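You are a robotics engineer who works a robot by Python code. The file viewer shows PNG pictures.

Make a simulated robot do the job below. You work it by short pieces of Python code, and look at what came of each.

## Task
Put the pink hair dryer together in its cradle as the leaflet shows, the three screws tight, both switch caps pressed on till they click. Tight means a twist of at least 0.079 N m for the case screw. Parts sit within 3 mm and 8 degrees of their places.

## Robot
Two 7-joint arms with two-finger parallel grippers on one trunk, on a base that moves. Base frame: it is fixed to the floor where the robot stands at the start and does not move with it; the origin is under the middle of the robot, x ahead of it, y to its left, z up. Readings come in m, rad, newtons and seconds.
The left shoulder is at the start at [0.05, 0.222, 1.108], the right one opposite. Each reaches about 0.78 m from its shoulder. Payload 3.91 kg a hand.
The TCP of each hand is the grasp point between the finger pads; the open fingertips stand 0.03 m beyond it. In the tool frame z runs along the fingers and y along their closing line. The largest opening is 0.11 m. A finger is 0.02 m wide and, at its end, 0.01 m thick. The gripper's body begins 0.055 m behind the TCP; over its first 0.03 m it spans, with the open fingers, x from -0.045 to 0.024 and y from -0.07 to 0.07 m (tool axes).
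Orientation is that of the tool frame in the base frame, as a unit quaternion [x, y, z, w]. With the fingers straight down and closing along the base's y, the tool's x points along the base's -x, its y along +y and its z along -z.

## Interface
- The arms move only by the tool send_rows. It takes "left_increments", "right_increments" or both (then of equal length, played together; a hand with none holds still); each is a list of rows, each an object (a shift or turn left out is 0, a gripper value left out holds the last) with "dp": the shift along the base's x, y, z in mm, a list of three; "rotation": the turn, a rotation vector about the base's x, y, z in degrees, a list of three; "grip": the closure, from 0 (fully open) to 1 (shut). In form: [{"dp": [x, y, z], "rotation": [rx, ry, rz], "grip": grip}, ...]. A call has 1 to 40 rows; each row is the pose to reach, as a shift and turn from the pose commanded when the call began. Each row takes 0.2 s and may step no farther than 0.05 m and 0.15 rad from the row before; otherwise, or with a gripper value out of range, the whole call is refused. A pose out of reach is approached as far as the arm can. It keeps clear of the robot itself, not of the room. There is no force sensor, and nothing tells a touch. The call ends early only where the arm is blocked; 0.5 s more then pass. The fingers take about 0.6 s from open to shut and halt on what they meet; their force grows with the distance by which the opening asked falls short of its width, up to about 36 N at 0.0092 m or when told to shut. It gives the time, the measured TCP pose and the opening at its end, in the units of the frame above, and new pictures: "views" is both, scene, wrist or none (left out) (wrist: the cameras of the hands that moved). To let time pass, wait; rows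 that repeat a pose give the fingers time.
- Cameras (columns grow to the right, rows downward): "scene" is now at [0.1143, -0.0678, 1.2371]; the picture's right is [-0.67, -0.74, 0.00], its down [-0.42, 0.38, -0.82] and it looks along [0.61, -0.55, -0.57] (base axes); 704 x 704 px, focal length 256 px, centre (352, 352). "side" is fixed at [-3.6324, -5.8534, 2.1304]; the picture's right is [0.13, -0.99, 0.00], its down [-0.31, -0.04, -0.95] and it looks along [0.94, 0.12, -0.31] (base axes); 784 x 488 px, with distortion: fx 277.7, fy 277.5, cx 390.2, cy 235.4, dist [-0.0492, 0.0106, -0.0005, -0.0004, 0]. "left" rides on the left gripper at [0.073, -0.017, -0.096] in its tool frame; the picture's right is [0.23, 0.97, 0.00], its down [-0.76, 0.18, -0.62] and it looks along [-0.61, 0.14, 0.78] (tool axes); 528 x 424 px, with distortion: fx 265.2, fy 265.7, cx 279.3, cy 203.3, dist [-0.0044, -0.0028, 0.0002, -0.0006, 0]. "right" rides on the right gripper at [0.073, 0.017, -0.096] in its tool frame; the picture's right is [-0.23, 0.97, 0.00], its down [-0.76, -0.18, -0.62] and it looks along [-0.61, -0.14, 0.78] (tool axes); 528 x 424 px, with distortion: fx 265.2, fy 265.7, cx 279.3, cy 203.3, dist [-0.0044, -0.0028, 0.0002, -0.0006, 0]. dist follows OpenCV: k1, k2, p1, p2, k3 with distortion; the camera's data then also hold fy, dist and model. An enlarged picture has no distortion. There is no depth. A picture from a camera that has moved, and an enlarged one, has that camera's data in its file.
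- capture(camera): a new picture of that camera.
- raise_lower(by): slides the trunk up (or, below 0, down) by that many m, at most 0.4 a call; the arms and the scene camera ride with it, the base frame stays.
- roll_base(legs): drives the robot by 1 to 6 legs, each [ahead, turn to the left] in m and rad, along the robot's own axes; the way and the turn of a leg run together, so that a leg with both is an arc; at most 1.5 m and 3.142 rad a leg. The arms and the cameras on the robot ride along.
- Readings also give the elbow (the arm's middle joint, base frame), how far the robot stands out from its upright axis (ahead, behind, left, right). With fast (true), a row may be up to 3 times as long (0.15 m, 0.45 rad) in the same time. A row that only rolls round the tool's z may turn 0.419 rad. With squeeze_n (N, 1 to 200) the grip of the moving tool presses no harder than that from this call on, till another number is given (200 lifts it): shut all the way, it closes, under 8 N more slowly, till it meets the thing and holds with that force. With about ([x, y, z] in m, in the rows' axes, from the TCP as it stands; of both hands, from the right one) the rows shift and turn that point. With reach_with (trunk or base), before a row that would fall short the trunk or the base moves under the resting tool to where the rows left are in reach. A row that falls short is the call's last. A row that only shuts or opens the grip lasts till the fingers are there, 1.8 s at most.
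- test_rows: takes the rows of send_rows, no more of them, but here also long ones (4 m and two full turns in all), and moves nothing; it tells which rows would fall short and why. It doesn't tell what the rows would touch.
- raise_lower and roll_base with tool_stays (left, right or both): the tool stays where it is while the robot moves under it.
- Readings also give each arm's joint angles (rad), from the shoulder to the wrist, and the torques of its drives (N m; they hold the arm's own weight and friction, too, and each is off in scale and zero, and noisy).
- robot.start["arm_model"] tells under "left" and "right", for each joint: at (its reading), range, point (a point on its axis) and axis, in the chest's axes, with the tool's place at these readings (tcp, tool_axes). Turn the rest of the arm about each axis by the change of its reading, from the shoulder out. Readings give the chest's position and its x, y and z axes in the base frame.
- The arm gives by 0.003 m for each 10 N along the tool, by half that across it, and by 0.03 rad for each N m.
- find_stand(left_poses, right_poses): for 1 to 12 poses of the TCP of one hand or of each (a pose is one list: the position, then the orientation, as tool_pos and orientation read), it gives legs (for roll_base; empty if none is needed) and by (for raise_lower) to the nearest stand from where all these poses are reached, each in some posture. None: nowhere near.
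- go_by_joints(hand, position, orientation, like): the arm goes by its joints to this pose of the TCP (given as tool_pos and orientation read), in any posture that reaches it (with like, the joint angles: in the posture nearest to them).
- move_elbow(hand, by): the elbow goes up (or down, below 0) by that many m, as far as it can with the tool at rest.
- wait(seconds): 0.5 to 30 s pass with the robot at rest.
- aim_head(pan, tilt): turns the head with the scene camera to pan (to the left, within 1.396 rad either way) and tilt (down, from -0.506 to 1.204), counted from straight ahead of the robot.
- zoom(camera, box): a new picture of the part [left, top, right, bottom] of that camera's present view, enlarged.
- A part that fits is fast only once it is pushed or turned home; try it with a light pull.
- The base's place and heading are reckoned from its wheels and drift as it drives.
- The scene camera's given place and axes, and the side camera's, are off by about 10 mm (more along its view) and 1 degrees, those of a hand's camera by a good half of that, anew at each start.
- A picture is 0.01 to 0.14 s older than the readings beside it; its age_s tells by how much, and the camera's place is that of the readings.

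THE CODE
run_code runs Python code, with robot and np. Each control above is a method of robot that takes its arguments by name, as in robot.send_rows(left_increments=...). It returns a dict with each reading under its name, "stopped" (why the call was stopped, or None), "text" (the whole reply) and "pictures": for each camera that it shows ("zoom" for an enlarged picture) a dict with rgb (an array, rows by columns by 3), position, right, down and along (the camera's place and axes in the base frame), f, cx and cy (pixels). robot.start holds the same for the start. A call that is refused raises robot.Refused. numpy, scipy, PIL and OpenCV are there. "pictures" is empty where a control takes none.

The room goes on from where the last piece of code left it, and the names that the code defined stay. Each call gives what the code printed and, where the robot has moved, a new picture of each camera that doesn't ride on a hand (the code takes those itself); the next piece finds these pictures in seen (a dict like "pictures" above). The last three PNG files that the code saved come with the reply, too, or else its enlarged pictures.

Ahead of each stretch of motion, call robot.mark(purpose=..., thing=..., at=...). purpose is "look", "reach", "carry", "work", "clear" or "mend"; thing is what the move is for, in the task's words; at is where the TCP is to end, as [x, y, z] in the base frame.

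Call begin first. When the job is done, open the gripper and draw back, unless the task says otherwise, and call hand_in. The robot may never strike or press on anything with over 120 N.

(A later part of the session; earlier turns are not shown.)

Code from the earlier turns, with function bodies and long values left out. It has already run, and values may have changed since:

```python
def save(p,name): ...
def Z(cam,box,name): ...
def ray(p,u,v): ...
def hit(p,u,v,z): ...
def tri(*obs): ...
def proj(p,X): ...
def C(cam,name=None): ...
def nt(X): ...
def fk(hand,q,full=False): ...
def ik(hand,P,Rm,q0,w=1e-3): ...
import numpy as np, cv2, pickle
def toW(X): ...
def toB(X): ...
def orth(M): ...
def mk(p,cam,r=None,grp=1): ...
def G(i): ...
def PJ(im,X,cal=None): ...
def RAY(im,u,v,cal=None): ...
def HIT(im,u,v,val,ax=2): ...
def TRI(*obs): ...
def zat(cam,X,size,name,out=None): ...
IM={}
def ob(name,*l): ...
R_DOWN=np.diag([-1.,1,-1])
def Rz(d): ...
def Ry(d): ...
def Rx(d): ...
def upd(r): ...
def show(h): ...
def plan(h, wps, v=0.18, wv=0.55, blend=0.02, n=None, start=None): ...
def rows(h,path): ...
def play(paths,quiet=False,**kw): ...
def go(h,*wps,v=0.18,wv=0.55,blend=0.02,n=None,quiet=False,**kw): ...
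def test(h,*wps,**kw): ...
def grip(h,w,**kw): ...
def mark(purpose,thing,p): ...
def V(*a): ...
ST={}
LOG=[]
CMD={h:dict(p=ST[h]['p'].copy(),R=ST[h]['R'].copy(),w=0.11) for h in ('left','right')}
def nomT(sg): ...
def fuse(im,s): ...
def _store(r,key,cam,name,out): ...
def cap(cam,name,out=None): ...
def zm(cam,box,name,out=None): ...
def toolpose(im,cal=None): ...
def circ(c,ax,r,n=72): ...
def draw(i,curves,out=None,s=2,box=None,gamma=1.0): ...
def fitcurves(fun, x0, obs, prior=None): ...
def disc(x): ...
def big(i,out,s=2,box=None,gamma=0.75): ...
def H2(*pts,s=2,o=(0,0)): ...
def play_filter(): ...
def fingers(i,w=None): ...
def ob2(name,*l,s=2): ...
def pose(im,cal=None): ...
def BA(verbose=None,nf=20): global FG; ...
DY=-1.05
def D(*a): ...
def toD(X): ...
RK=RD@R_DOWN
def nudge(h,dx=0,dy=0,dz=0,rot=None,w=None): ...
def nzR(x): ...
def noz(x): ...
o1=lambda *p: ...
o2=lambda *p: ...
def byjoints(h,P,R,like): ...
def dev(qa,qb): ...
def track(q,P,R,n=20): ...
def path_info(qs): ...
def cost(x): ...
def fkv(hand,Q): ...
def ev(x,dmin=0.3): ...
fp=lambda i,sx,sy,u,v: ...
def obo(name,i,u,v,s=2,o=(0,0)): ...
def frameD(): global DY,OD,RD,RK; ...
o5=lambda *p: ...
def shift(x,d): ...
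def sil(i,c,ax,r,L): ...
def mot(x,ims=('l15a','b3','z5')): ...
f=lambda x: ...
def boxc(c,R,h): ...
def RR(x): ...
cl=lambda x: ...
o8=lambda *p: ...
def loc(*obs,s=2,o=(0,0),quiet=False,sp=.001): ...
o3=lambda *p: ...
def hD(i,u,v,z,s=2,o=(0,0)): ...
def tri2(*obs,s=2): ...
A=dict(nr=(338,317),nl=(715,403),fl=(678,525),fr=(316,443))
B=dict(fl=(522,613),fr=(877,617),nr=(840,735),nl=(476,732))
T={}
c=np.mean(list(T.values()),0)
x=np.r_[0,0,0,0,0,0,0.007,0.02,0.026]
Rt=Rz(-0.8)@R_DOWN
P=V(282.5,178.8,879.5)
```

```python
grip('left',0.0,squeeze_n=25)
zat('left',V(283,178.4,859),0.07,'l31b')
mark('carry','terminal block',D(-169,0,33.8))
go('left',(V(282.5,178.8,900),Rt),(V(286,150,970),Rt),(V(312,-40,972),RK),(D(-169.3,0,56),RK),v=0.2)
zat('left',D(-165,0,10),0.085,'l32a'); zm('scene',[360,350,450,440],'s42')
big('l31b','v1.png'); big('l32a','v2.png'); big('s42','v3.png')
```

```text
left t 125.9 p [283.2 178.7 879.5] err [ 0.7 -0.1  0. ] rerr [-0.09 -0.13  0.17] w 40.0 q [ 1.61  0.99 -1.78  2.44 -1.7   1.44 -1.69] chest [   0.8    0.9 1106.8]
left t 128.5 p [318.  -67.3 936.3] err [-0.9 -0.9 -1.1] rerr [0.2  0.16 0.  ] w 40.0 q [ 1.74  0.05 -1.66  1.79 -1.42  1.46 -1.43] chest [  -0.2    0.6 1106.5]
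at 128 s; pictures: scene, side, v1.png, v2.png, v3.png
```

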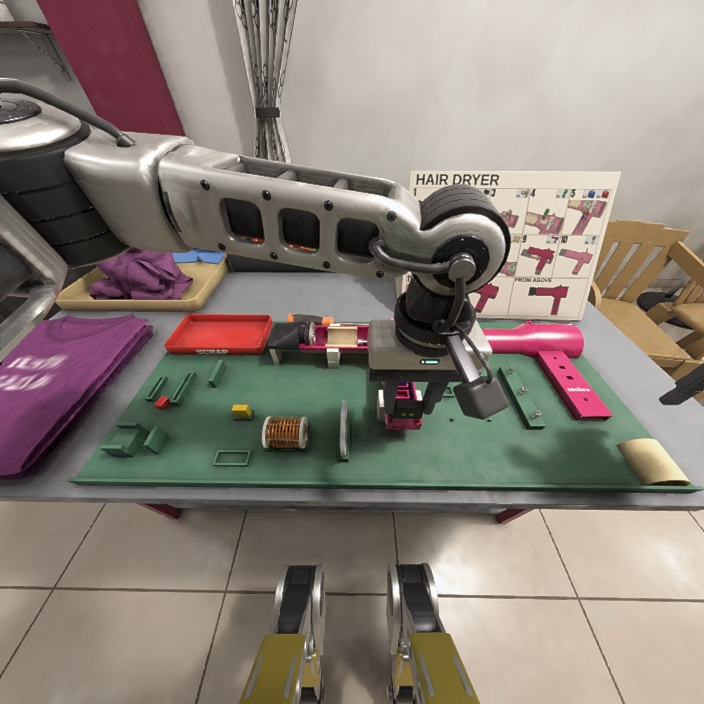

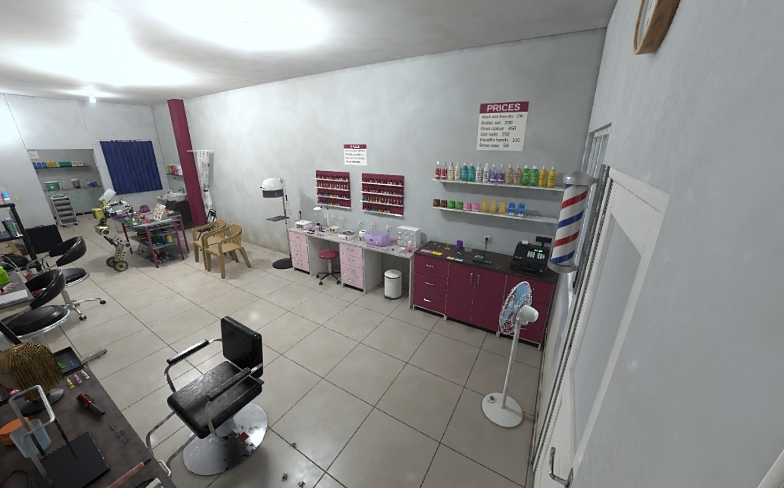

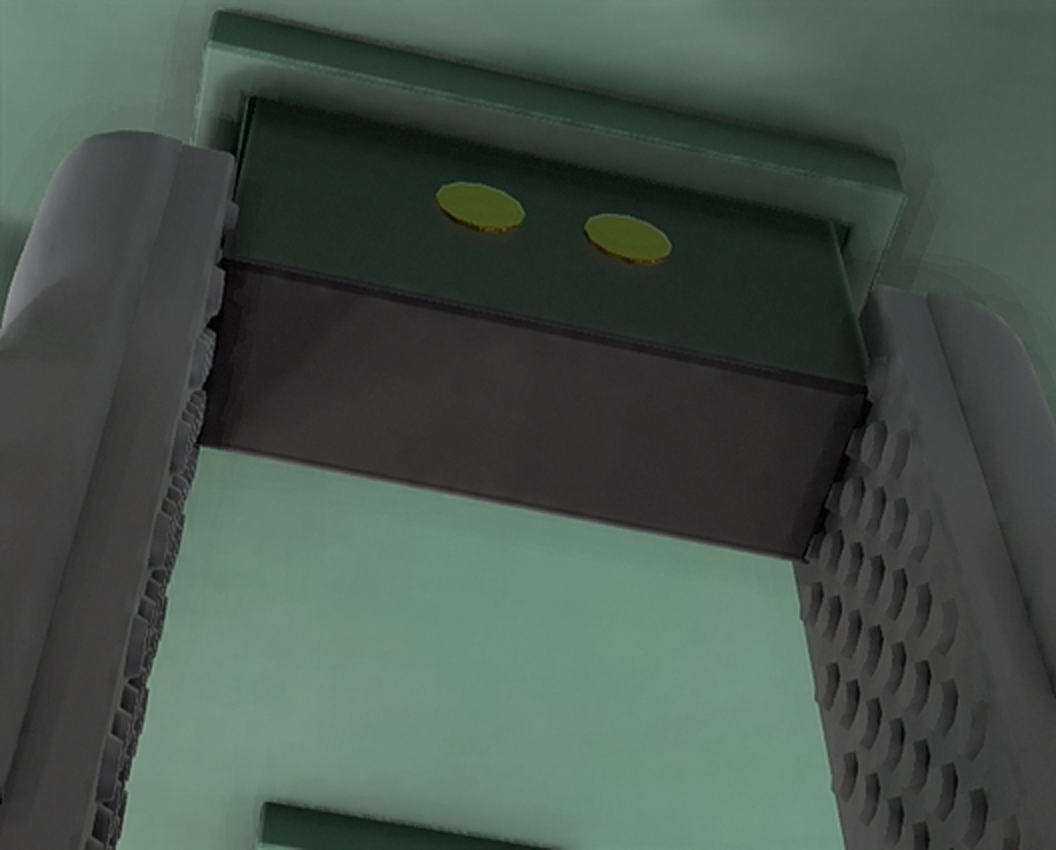

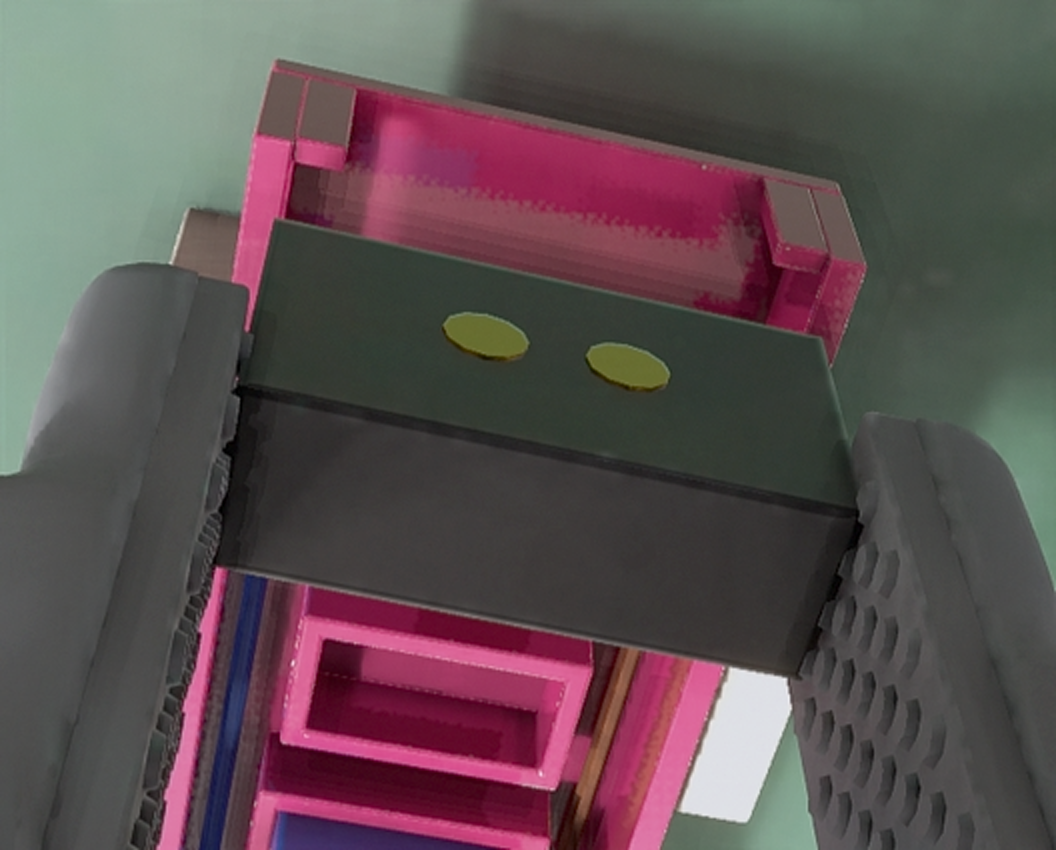

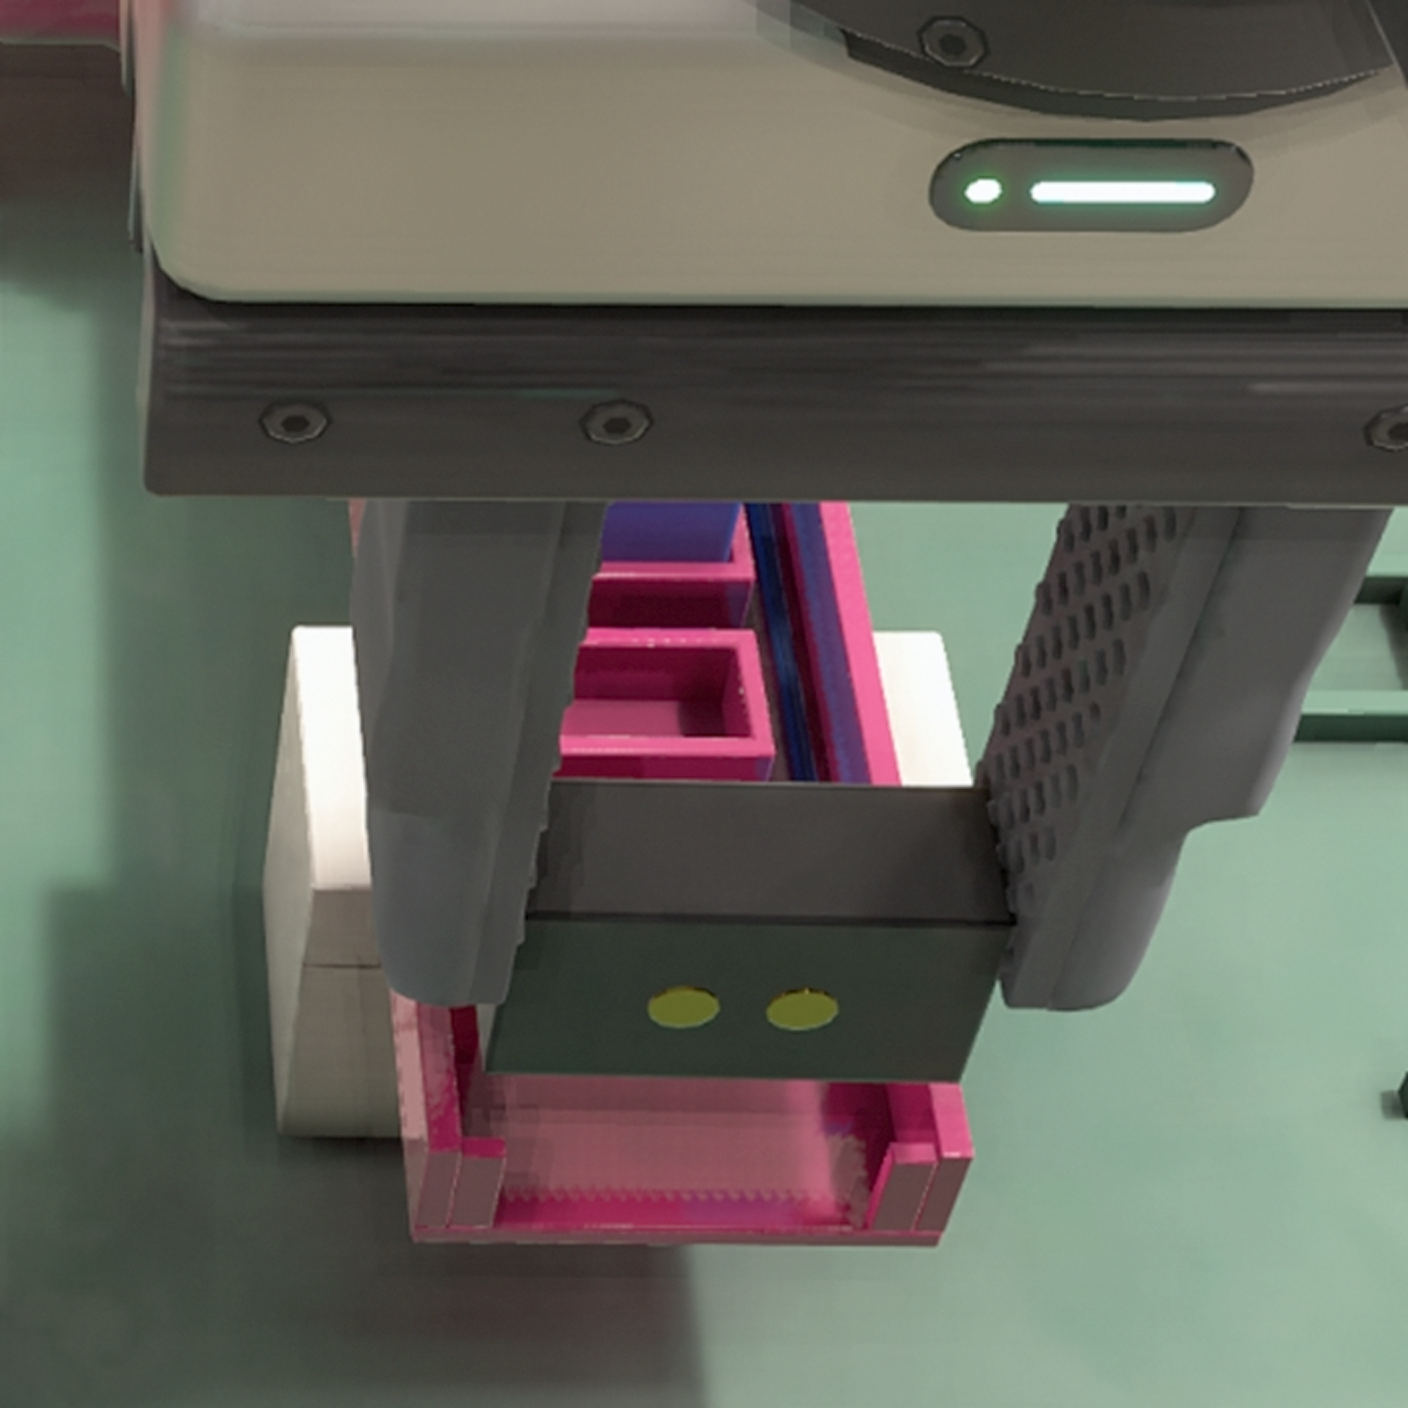

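```python
SH=dict(wl_o=(-178,23.9,0),wl_i=(-178,21.1,0),wr_i=(-178,-21.1,0),wr_o=(-178,-23.9,0),rb_l=(-176.5,17.1,-.7),rb_r=(-176.5,-17.1,-.7),rb_l2=(-178,17.1,-.7),rb_r2=(-178,-17.1,-.7),
 yo_fl=(-118.5,13.5,-4.3),yo_fr=(-118.5,-13.5,-4.3),yo_nr=(-133.25,-13.5,-4.3),yo_nl=(-133.25,13.5,-4.3),yi_fl=(-120.7,11.3,-4.3),yi_fr=(-120.7,-11.3,-4.3),yi_nr=(-131.2,-11.3,-4.3),yi_nl=(-131.2,11.3,-4.3))
def locS(i,d,**kw): return loc(*[(i,D(*SH[k]),u,v) for k,(u,v) in d.items()],**kw)
locS('l32a',dict(wr_o=(255,134),wr_i=(295,141),wl_i=(830,257),wl_o=(865,264),rb_r=(343,168),rb_l=(773,263),yo_nr=(299,616),yo_nl=(594,667),yo_fl=(558,790),yo_fr=(280,742),yi_nr=(321,639),yi_nl=(565,681),yi_fl=(540,768),yi_fr=(305,730)))
locS('s42',dict(wl_o=(428,1151),wl_i=(460,1151),wr_i=(940,1156),wr_o=(972,1157),rb_l=(502,1140),rb_r=(890,1143),yo_fr=(754,631),yo_nr=(774,756)))
c0=D(-169,0,35)*1e3
x=fitcurves(cl,np.r_[c0,DY,0,0,6.9,20.6,26.4],[('l32a',6,H2((275,219))),('l32a',7,H2((823,338))),('l32a',2,H2((235,388))),('l32a',3,H2((860,513))),('l32a',1,H2((215,566))),('l32a',0,H2((800,678))),
 ('s42',7,H2((485,1071))),('s42',6,H2((961,1082))),('s42',2,H2((1015,920))),('s42',3,H2((525,914))),('s42',8,H2((600,782),(950,787)))],prior=[5,5,5,2,1,1,.3,.3,.4])
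print(x.round(2)); cs=cl(x); print('top',toD(V(*x[:3])).round(2),'bottom',toD(np.mean(cs[4:8],0)).round(2)); print([toD(c).round(1).tolist() for c in cs[4:8]])
```

```text
adj [ 0.01 -0.01  0.02] [0.85 0.15 0.77] res [-0.4  0.1 -1.4  0.4  0.4  0.2  0.1  0.3 -0.6  0.3  0.7 -0.8  1.6 -0.1 -0.2  0.4 -0.7 -0.1 -0.4  0.1  1.  -0.3  0.   0.2 -0.3  0.2  0.2 -0.8]
tool in D [-168.61   -0.84   55.6 ] cmd [-169.3    0.    56. ]
adj [ 0. -0.  0.] [0.83 0.27 0.16] res [ 0.4  0.   0.3  0.2 -0.1 -0.  -0.2 -0.3  0.6  0.1  0.   0.4 -0.9 -0.3 -0.3 -0.3]
res [ 0.7  0.5 -1.5 -1.   0.2  0.2  1.6  1.1 -3.2 -0.6  0.1 -0.4  1.2  0.9 -2.8 -0.9  0.8  1.1 -1.   0.2 -0.7 -0.5 -0.  -0.2 -0.  -0.   0.7  0.5 -0.9 -0.9 -2.9]
sd [0.22 0.07 0.34 0.22 0.29 0.53 0.07 0.07 0.43]
[319.09 -67.48 916.23  -1.22   0.75   0.51   6.62  20.34  25.23]
top [-169.05   -1.07   34.83] bottom [-169.27   -0.74    9.6 ]
[[-162.6, 19.6, 9.8], [-162.7, -21.1, 9.3], [-175.9, -21.1, 9.4], [-175.9, 19.6, 9.9]]
at 128 s; pictures: none, as the robot has not moved
```

```python
go('left',nudge('left',dx=0.1,dy=0.85,dz=-6.5),v=0.015)
zat('left',D(-165,0,10),0.085,'l33a'); zm('scene',[360,350,450,440],'s43')
big('l33a','v2.png'); big('s43','v3.png',s=3,box=[180,380,540,640])
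```

```text
left t 129.7 p [319.2 -66.3 932.4] err [ 0.2 -0.8  1.5] rerr [0.07 0.25 0.  ] w 40.0 q [ 1.73  0.05 -1.66  1.8  -1.43  1.45 -1.43] chest [  -0.2    0.5 1106.5]
at 130 s; pictures: scene, side, v2.png, v3.png
```

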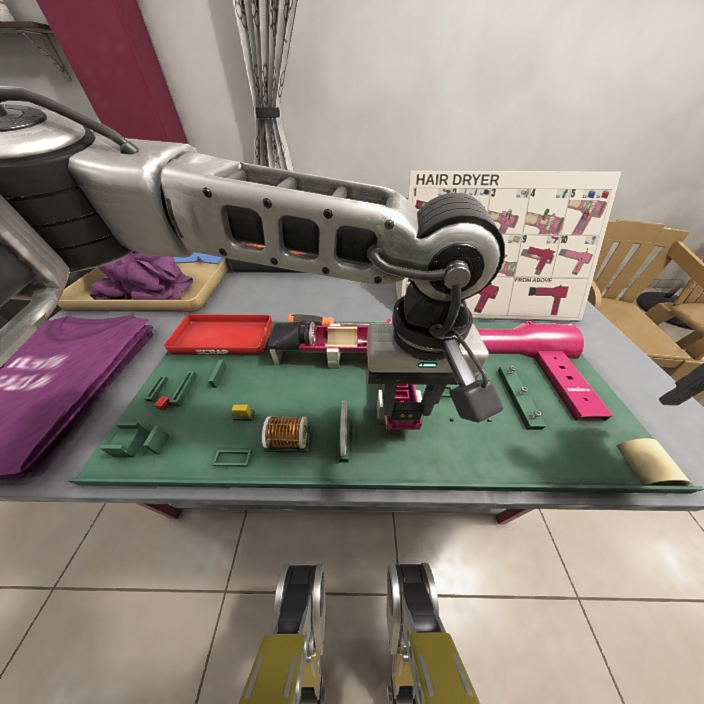

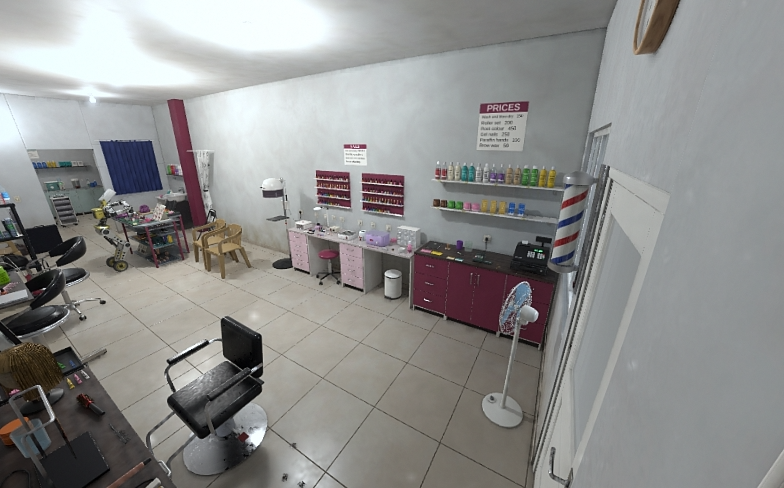

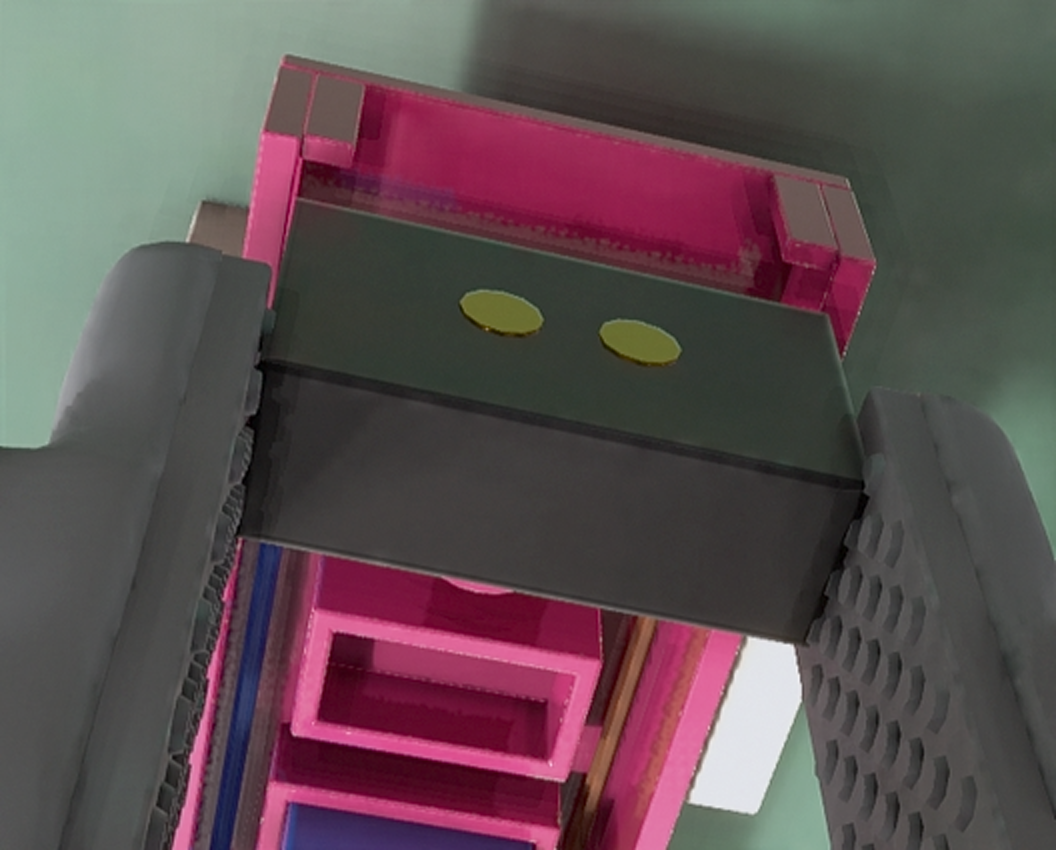

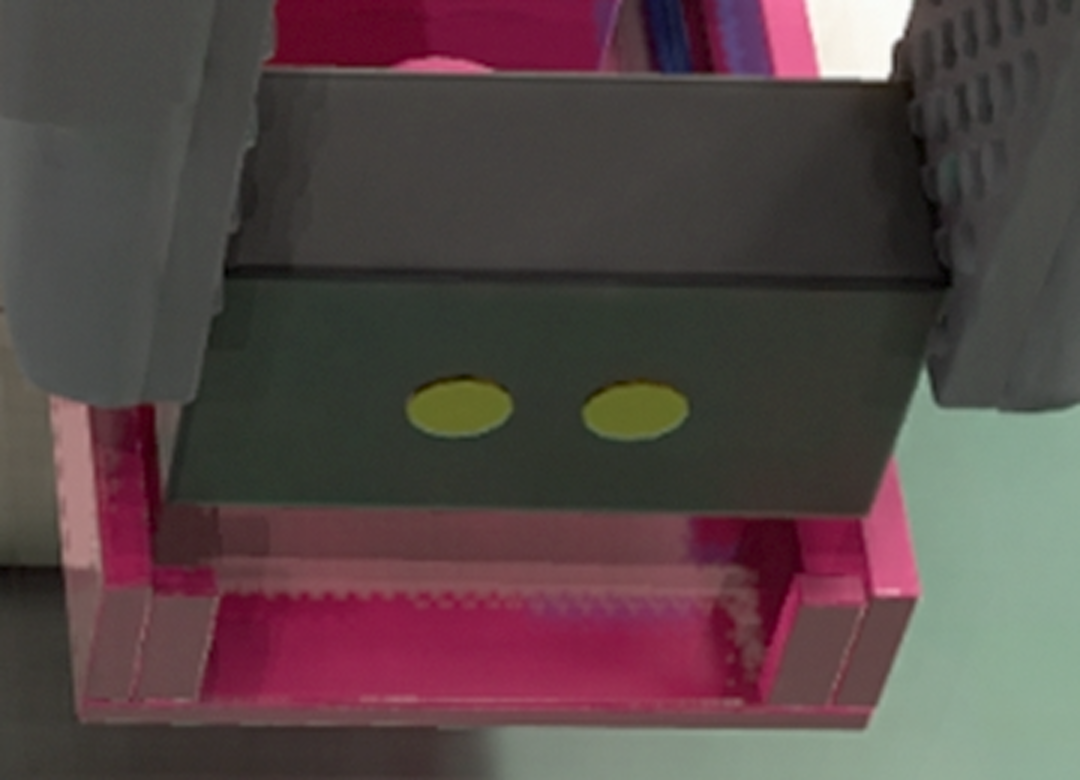

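```python
locS('l33a',dict(wr_o=(262,130),wr_i=(302,137),wl_i=(839,253),wl_o=(875,260),rb_r=(351,165),rb_l=(782,261),yo_nr=(311,610),yo_nl=(603,659),yo_fl=(566,780),yo_fr=(290,734),yi_nr=(332,631),yi_nl=(576,674),yi_fl=(549,759),yi_fr=(315,721)))
oo=(180,380)
locS('s43',dict(wl_o=(104,586),wl_i=(151,587),wr_i=(872,596),wr_o=(919,597),rb_l=(215,570),rb_r=(796,575)),s=3,o=oo)
x=fitcurves(cl,np.r_[D(-169,0,30)*1e3,DY,0,0,6.8,20.5,26.],[('l33a',6,H2((297,199))),('l33a',7,H2((827,315))),('l33a',2,H2((258,363))),('l33a',3,H2((866,487))),('l33a',1,H2((239,536))),('l33a',0,H2((807,644))),
 ('s43',7,o3((167,502))),('s43',6,o3((873,518))),('s43',2,o3((951,282))),('s43',3,o3((224,270))),('s43',8,o3((300,69),(880,80)))],prior=[5,5,5,2,1,1,.3,.3,.4])
print(x.round(2)); cs=cl(x); print('top',toD(V(*x[:3])).round(2),'bottom',toD(np.mean(cs[4:8],0)).round(2)); print([toD(c).round(1).tolist() for c in cs[4:8]])
```

```text
adj [-0.    0.    0.02] [ 1.19 -0.43 -0.05] res [-0.2  0.4 -1.2  0.7  0.4  0.4 -0.2  0.5 -0.6  0.2  0.6 -1.3  0.9 -0.6 -0.1  0.6  0.   0.1 -0.1 -0.3  0.7 -0.1 -0.6 -0.1  0.   0.1  0.5 -0.6]
tool in D [-167.9    -0.04   50.48] cmd [-169.2     0.85   49.5 ]
adj [ 0. -0.  0.] [0.89 0.29 0.08] res [ 0.   0.3  0.2  0.1 -0.4 -0.5 -0.2 -0.6  0.3  0.2 -0.   0.3]
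res [ 0.4 -0.  -0.9 -1.1  0.4  0.   1.3  0.2 -3.6 -0.6 -0.1  0.5  1.2  0.3 -3.  -1.1  0.5 -0.  -1.  -0.1  0.3 -0.2  0.1 -0.1 -0.  -0.1  0.5  0.3 -0.6 -0.7 -1.5]
sd [0.21 0.07 0.34 0.21 0.28 0.45 0.07 0.07 0.36]
[319.68 -66.75 911.33  -1.41   0.52   0.3    6.61  20.3   25.4 ]
top [-168.47   -0.33   29.93] bottom [-168.61   -0.1     4.54]
[[-161.9, 20.2, 4.7], [-162.1, -20.4, 4.3], [-175.3, -20.4, 4.4], [-175.1, 20.2, 4.8]]
at 130 s; pictures: none, as the robot has not moved
```

```python
go('left',nudge('left',dx=-0.45,dy=0.05,dz=-3.5),nudge('left',dx=-0.5,dy=0.05,dz=-17),v=0.014,blend=0.002)
zat('left',D(-165,0,0),0.085,'l34a'); zm('scene',[360,350,450,440],'s44')
big('l34a','v2.png'); big('s44','v3.png',s=3,box=[180,380,540,640]); print(ST['left']['tq'])
```

```text
left t 131.7 p [319.9 -65.6 915.1] err [ 1.5 -0.1  1.2] rerr [0.09 0.13 0.  ] w 40.0 q [ 1.7   0.05 -1.69  1.8  -1.47  1.43 -1.43] chest [  -0.4    0.6 1106.6]
[ 9.4   1.03  4.75 -0.51 -0.13 -0.22 -0.06]
at 132 s; pictures: scene, side, v2.png, v3.png
```

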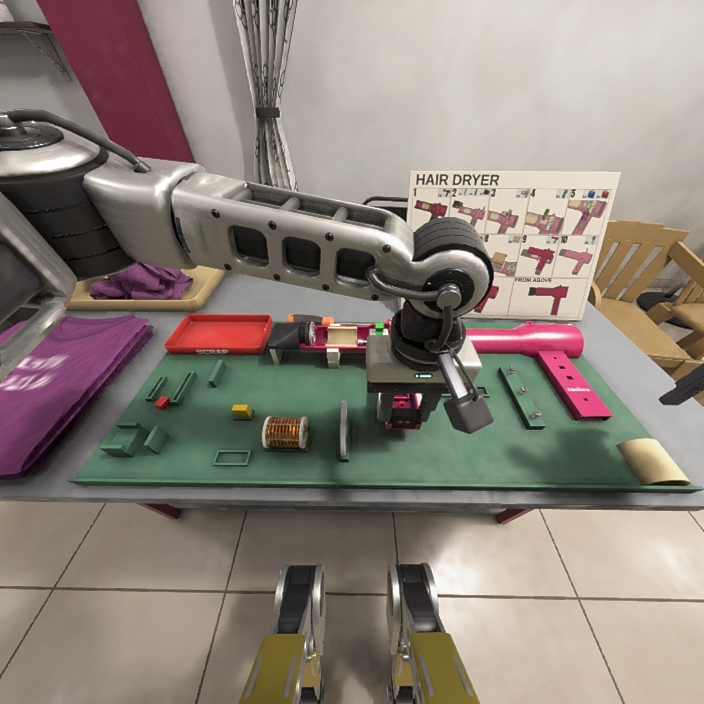

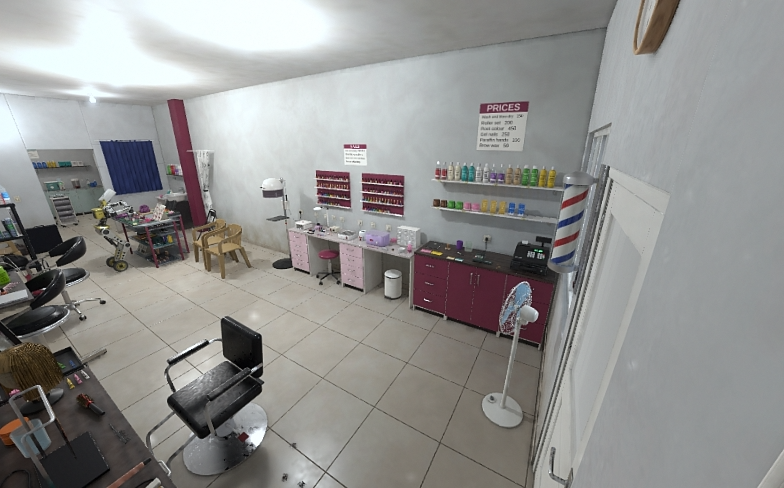

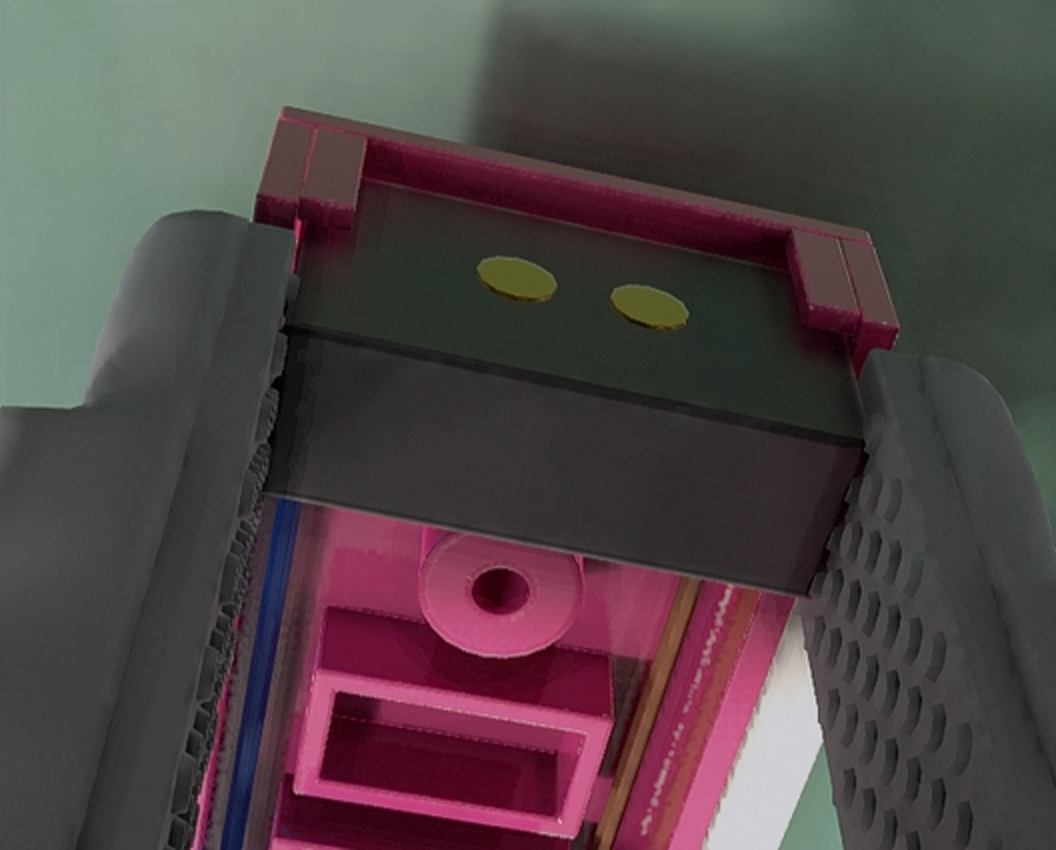

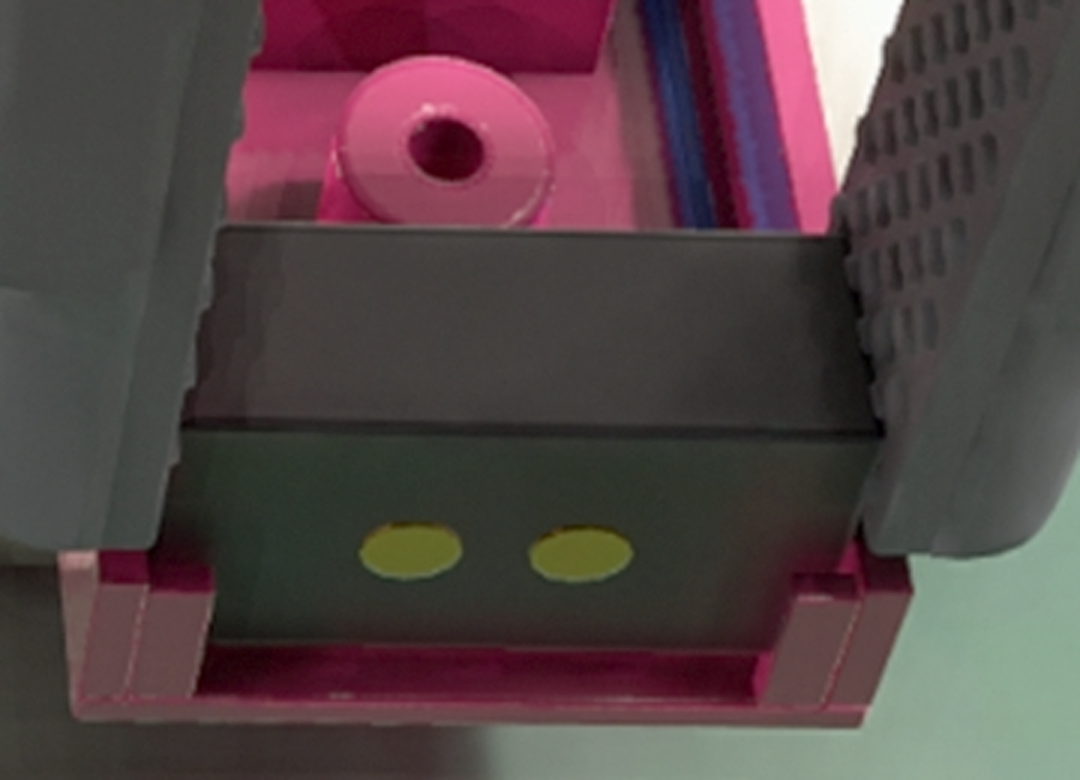

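```python
print(hD('s40',281,1128,-48.9), hD('s40',313,884,-5), hD('s40',293,622,-5), hD('s40',302,960,-16))
locS('l34a',dict(wr_o=(257,194),wr_i=(301,201),wl_i=(862,322),wl_o=(900,329),yo_nr=(316,669),yo_nl=(612,720),yo_fl=(574,838),yo_fr=(294,792),yi_nr=(337,692),yi_nl=(586,735),yi_fl=(558,818),yi_fr=(319,779)))
oo=(180,380)
locS('s44',dict(wl_o=(101,584),wl_i=(147,585),wr_i=(866,593),wr_o=(913,594),rb_l=(211,567),rb_r=(792,573)),s=3,o=oo)
x=fitcurves(cl,np.r_[D(-169,0,13)*1e3,DY,0,0,6.8,20.5,26.],[('l34a',9,H2((380,183),(770,266))),('l34a',2,H2((282,327))),('l34a',3,H2((865,446))),('l34a',1,H2((262,491))),('l34a',0,H2((809,597))),
 ('s44',9,o3((230,643),(740,651))),('s44',2,o3((884,435))),('s44',3,o3((181,426))),('s44',8,o3((240,225),(820,235)))],prior=[5,5,5,2,1,1,.3,.3,.4])
print(x.round(2)); cs=cl(x); print('top',toD(V(*x[:3])).round(2),'bottom',toD(np.mean(cs[4:8],0)).round(2))
zm('scene',[265,290,385,380],'s44b'); big('s44b','v1.png')
```

```text
[-150.3251   31.7153  -48.9   ] [-149.1761   31.6112   -5.    ] [-119.038    31.6964   -5.    ] [-150.6952   31.9533  -16.    ]
adj [-0.02 -0.01  0.06] [ 0.79 -1.33  0.58] res [-0.1  0.5 -1.7  0.9  0.1 -0.7 -0.7 -0.6  0.1  0.3  1.   0.3  1.1  0.1 -0.4  0.1  0.2 -0.1 -0.3 -0.5  0.5 -0.1  0.4 -0.1]
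tool in D [-168.43    0.34   34.48] cmd [-169.7    0.9   32.5]
adj [-0. -0.  0.] [0.65 0.09 0.22] res [-0.2  0.1  0.2 -0.  -0.1 -0.3  0.1 -0.5  0.3  0.4 -0.2  0.2]
res [ 0.3  0.2  0.7  0.2  0.4 -0.4 -1.4  0.4 -0.2 -0.1 -0.4 -0.4 -0.2  0.1 -0.1 -0.5  0.4  0.1  0.1  0.   0.   0.1  1.2 -0.2 -0.7 -0.7 -0.3]
sd [0.26 0.07 0.43 0.41 0.71 0.45 0.07 0.09 0.37]
[319.59 -66.37 894.64  -0.92   1.22  -0.19   6.6   20.3   25.88]
top [-168.57    0.05   13.24] bottom [-168.49    0.6   -12.63]
at 132 s; pictures: v1.png
```

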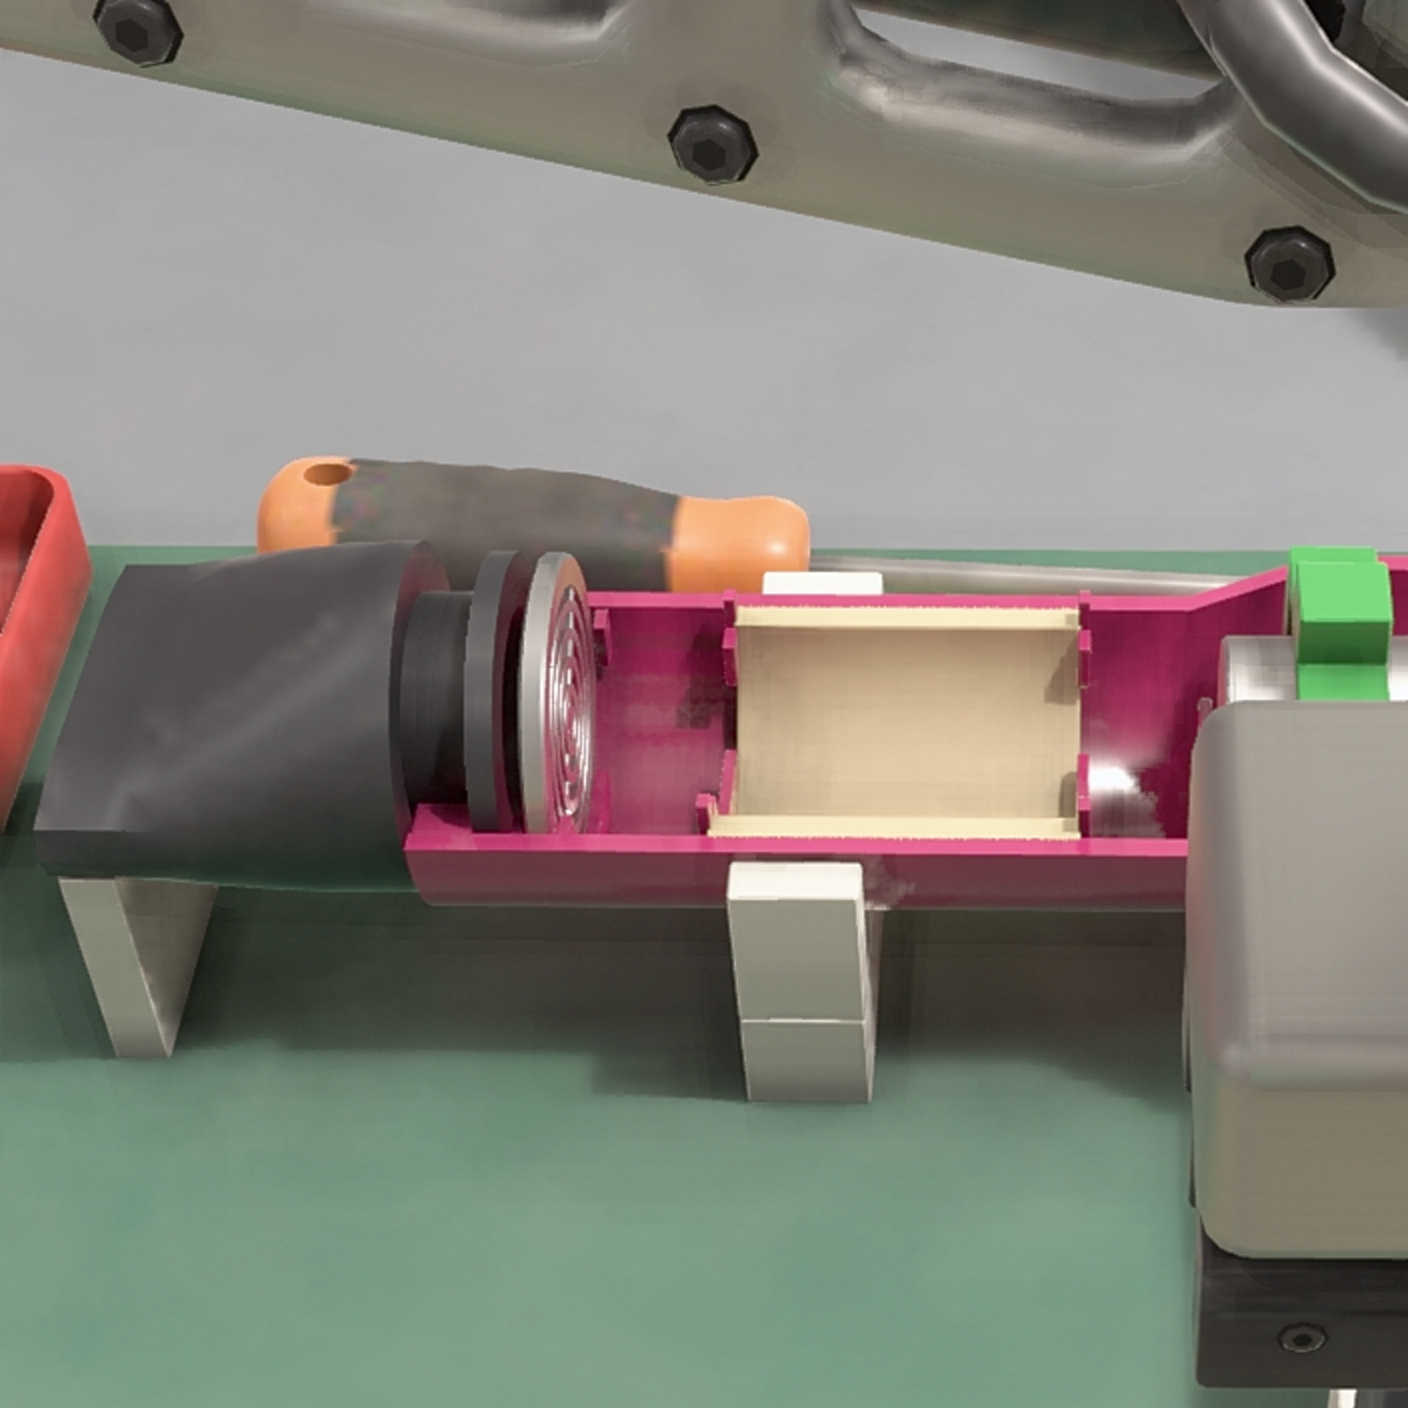

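```python
mark('work','terminal block',CMD['left']['p']+V(0,0,-4))
go('left',nudge('left',dz=-3.8),v=0.01); print(ST['left']['tq'])
zm('scene',[265,290,385,380],'s45b')
def pshift(a,b,box):
    A=cv2.cvtColor(IM[a]['rgb'],cv2.COLOR_RGB2GRAY).astype(np.float32)[box[1]:box[3],box[0]:box[2]];B=cv2.cvtColor(IM[b]['rgb'],cv2.COLOR_RGB2GRAY).astype(np.float32)[box[1]:box[3],box[0]:box[2]]
    W=np.eye(2,3,dtype=np.float32); cc,W=cv2.findTransformECC(A,B,W,cv2.MOTION_TRANSLATION); return W[:,2].round(2),round(cc,3)
print('barrel',pshift('s44b','s45b',[200,300,560,425]),'post',pshift('s44b','s45b',[350,460,460,560]))
zm('scene',[360,350,450,440],'s45'); big('s45','v3.png',s=3,box=[180,380,540,640])
print('block',pshift('s44','s45',[290,500,400,580]),'shell',pshift('s44','s45',[195,570,260,630]))
```

```text
left t 132.6 p [319.9 -66.  914.9] err [ 1.4 -0.5  4.8] rerr [-0.11 -0.02  0.14] w 40.0 q [ 1.7   0.05 -1.69  1.8  -1.47  1.43 -1.43] chest [  -0.8    0.6 1106.7]
[ 7.01 -0.65  2.31 -0.94 -0.31 -0.37 -0.09]
barrel (array([-0.01,  0.35], dtype=float32), 0.997) post (array([ 0.27, -0.01], dtype=float32), 0.997)
block (array([ 2.36, -0.32], dtype=float32), 0.985) shell (array([ 1.4 , -0.85], dtype=float32), 0.986)
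at 133 s; pictures: scene, side, v3.png
```

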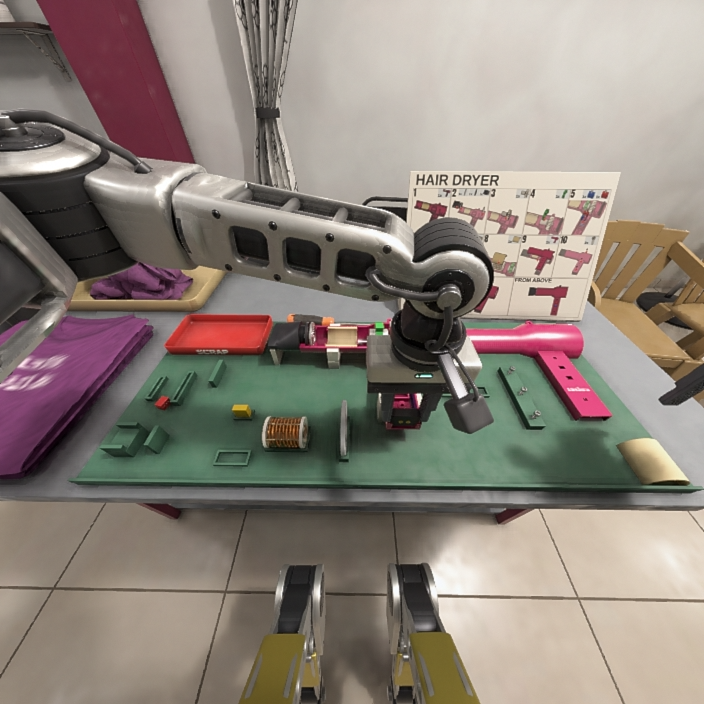

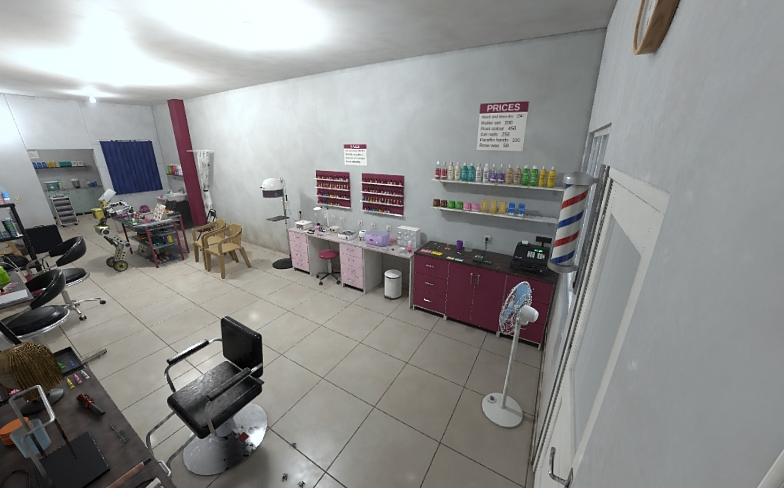

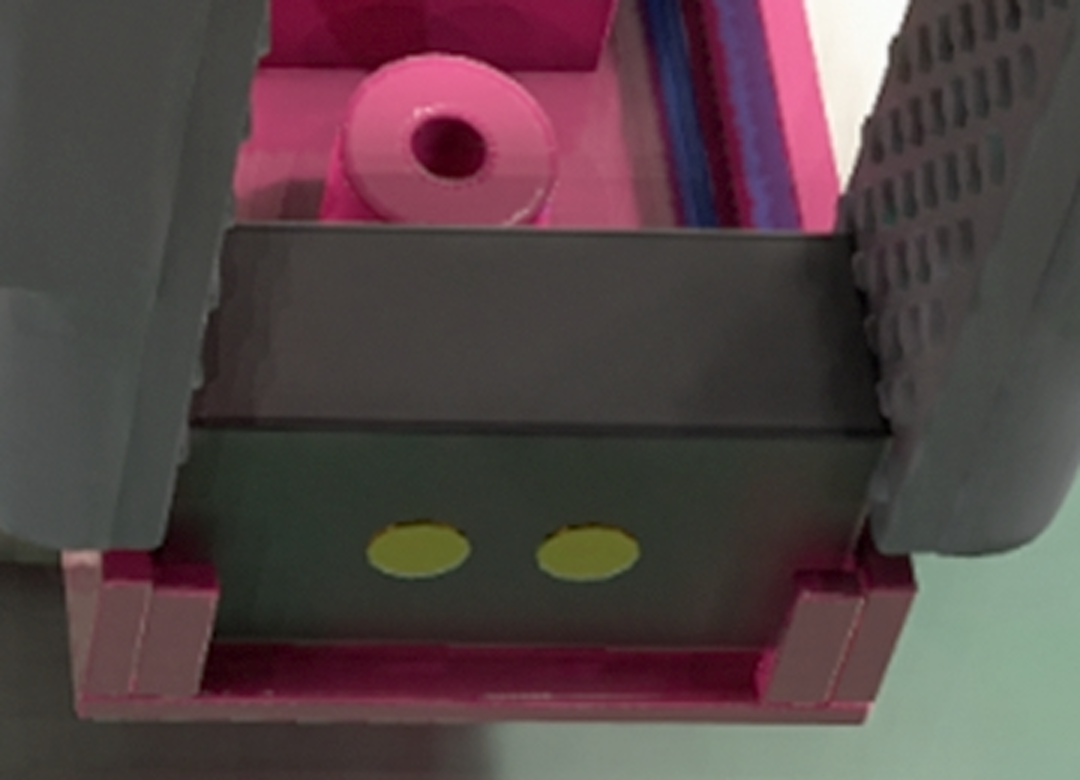

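```python
go('left',nudge('left',dz=7.6),v=0.012); print(ST['left']['tq'])
zm('scene',[360,350,450,440],'s46'); big('s46','v3.png',s=3,box=[180,380,540,640])
print('block',pshift('s45','s46',[290,500,400,580]),'shell',pshift('s45','s46',[195,570,260,630]))
```

```text
left t 133.9 p [318.1 -66.1 917.4] err [-0.4 -0.6 -0.3] rerr [0.07 0.25 0.  ] w 40.0 q [ 1.7   0.05 -1.69  1.8  -1.46  1.43 -1.43] chest [  -0.3    0.5 1106.5]
[10.86  0.92  5.69 -0.97  0.05  0.01 -0.1 ]
block (array([ 1.96, -4.95], dtype=float32), 0.988) shell (array([0.02, 0.45], dtype=float32), 0.986)
at 134 s; pictures: scene, side, v3.png
```

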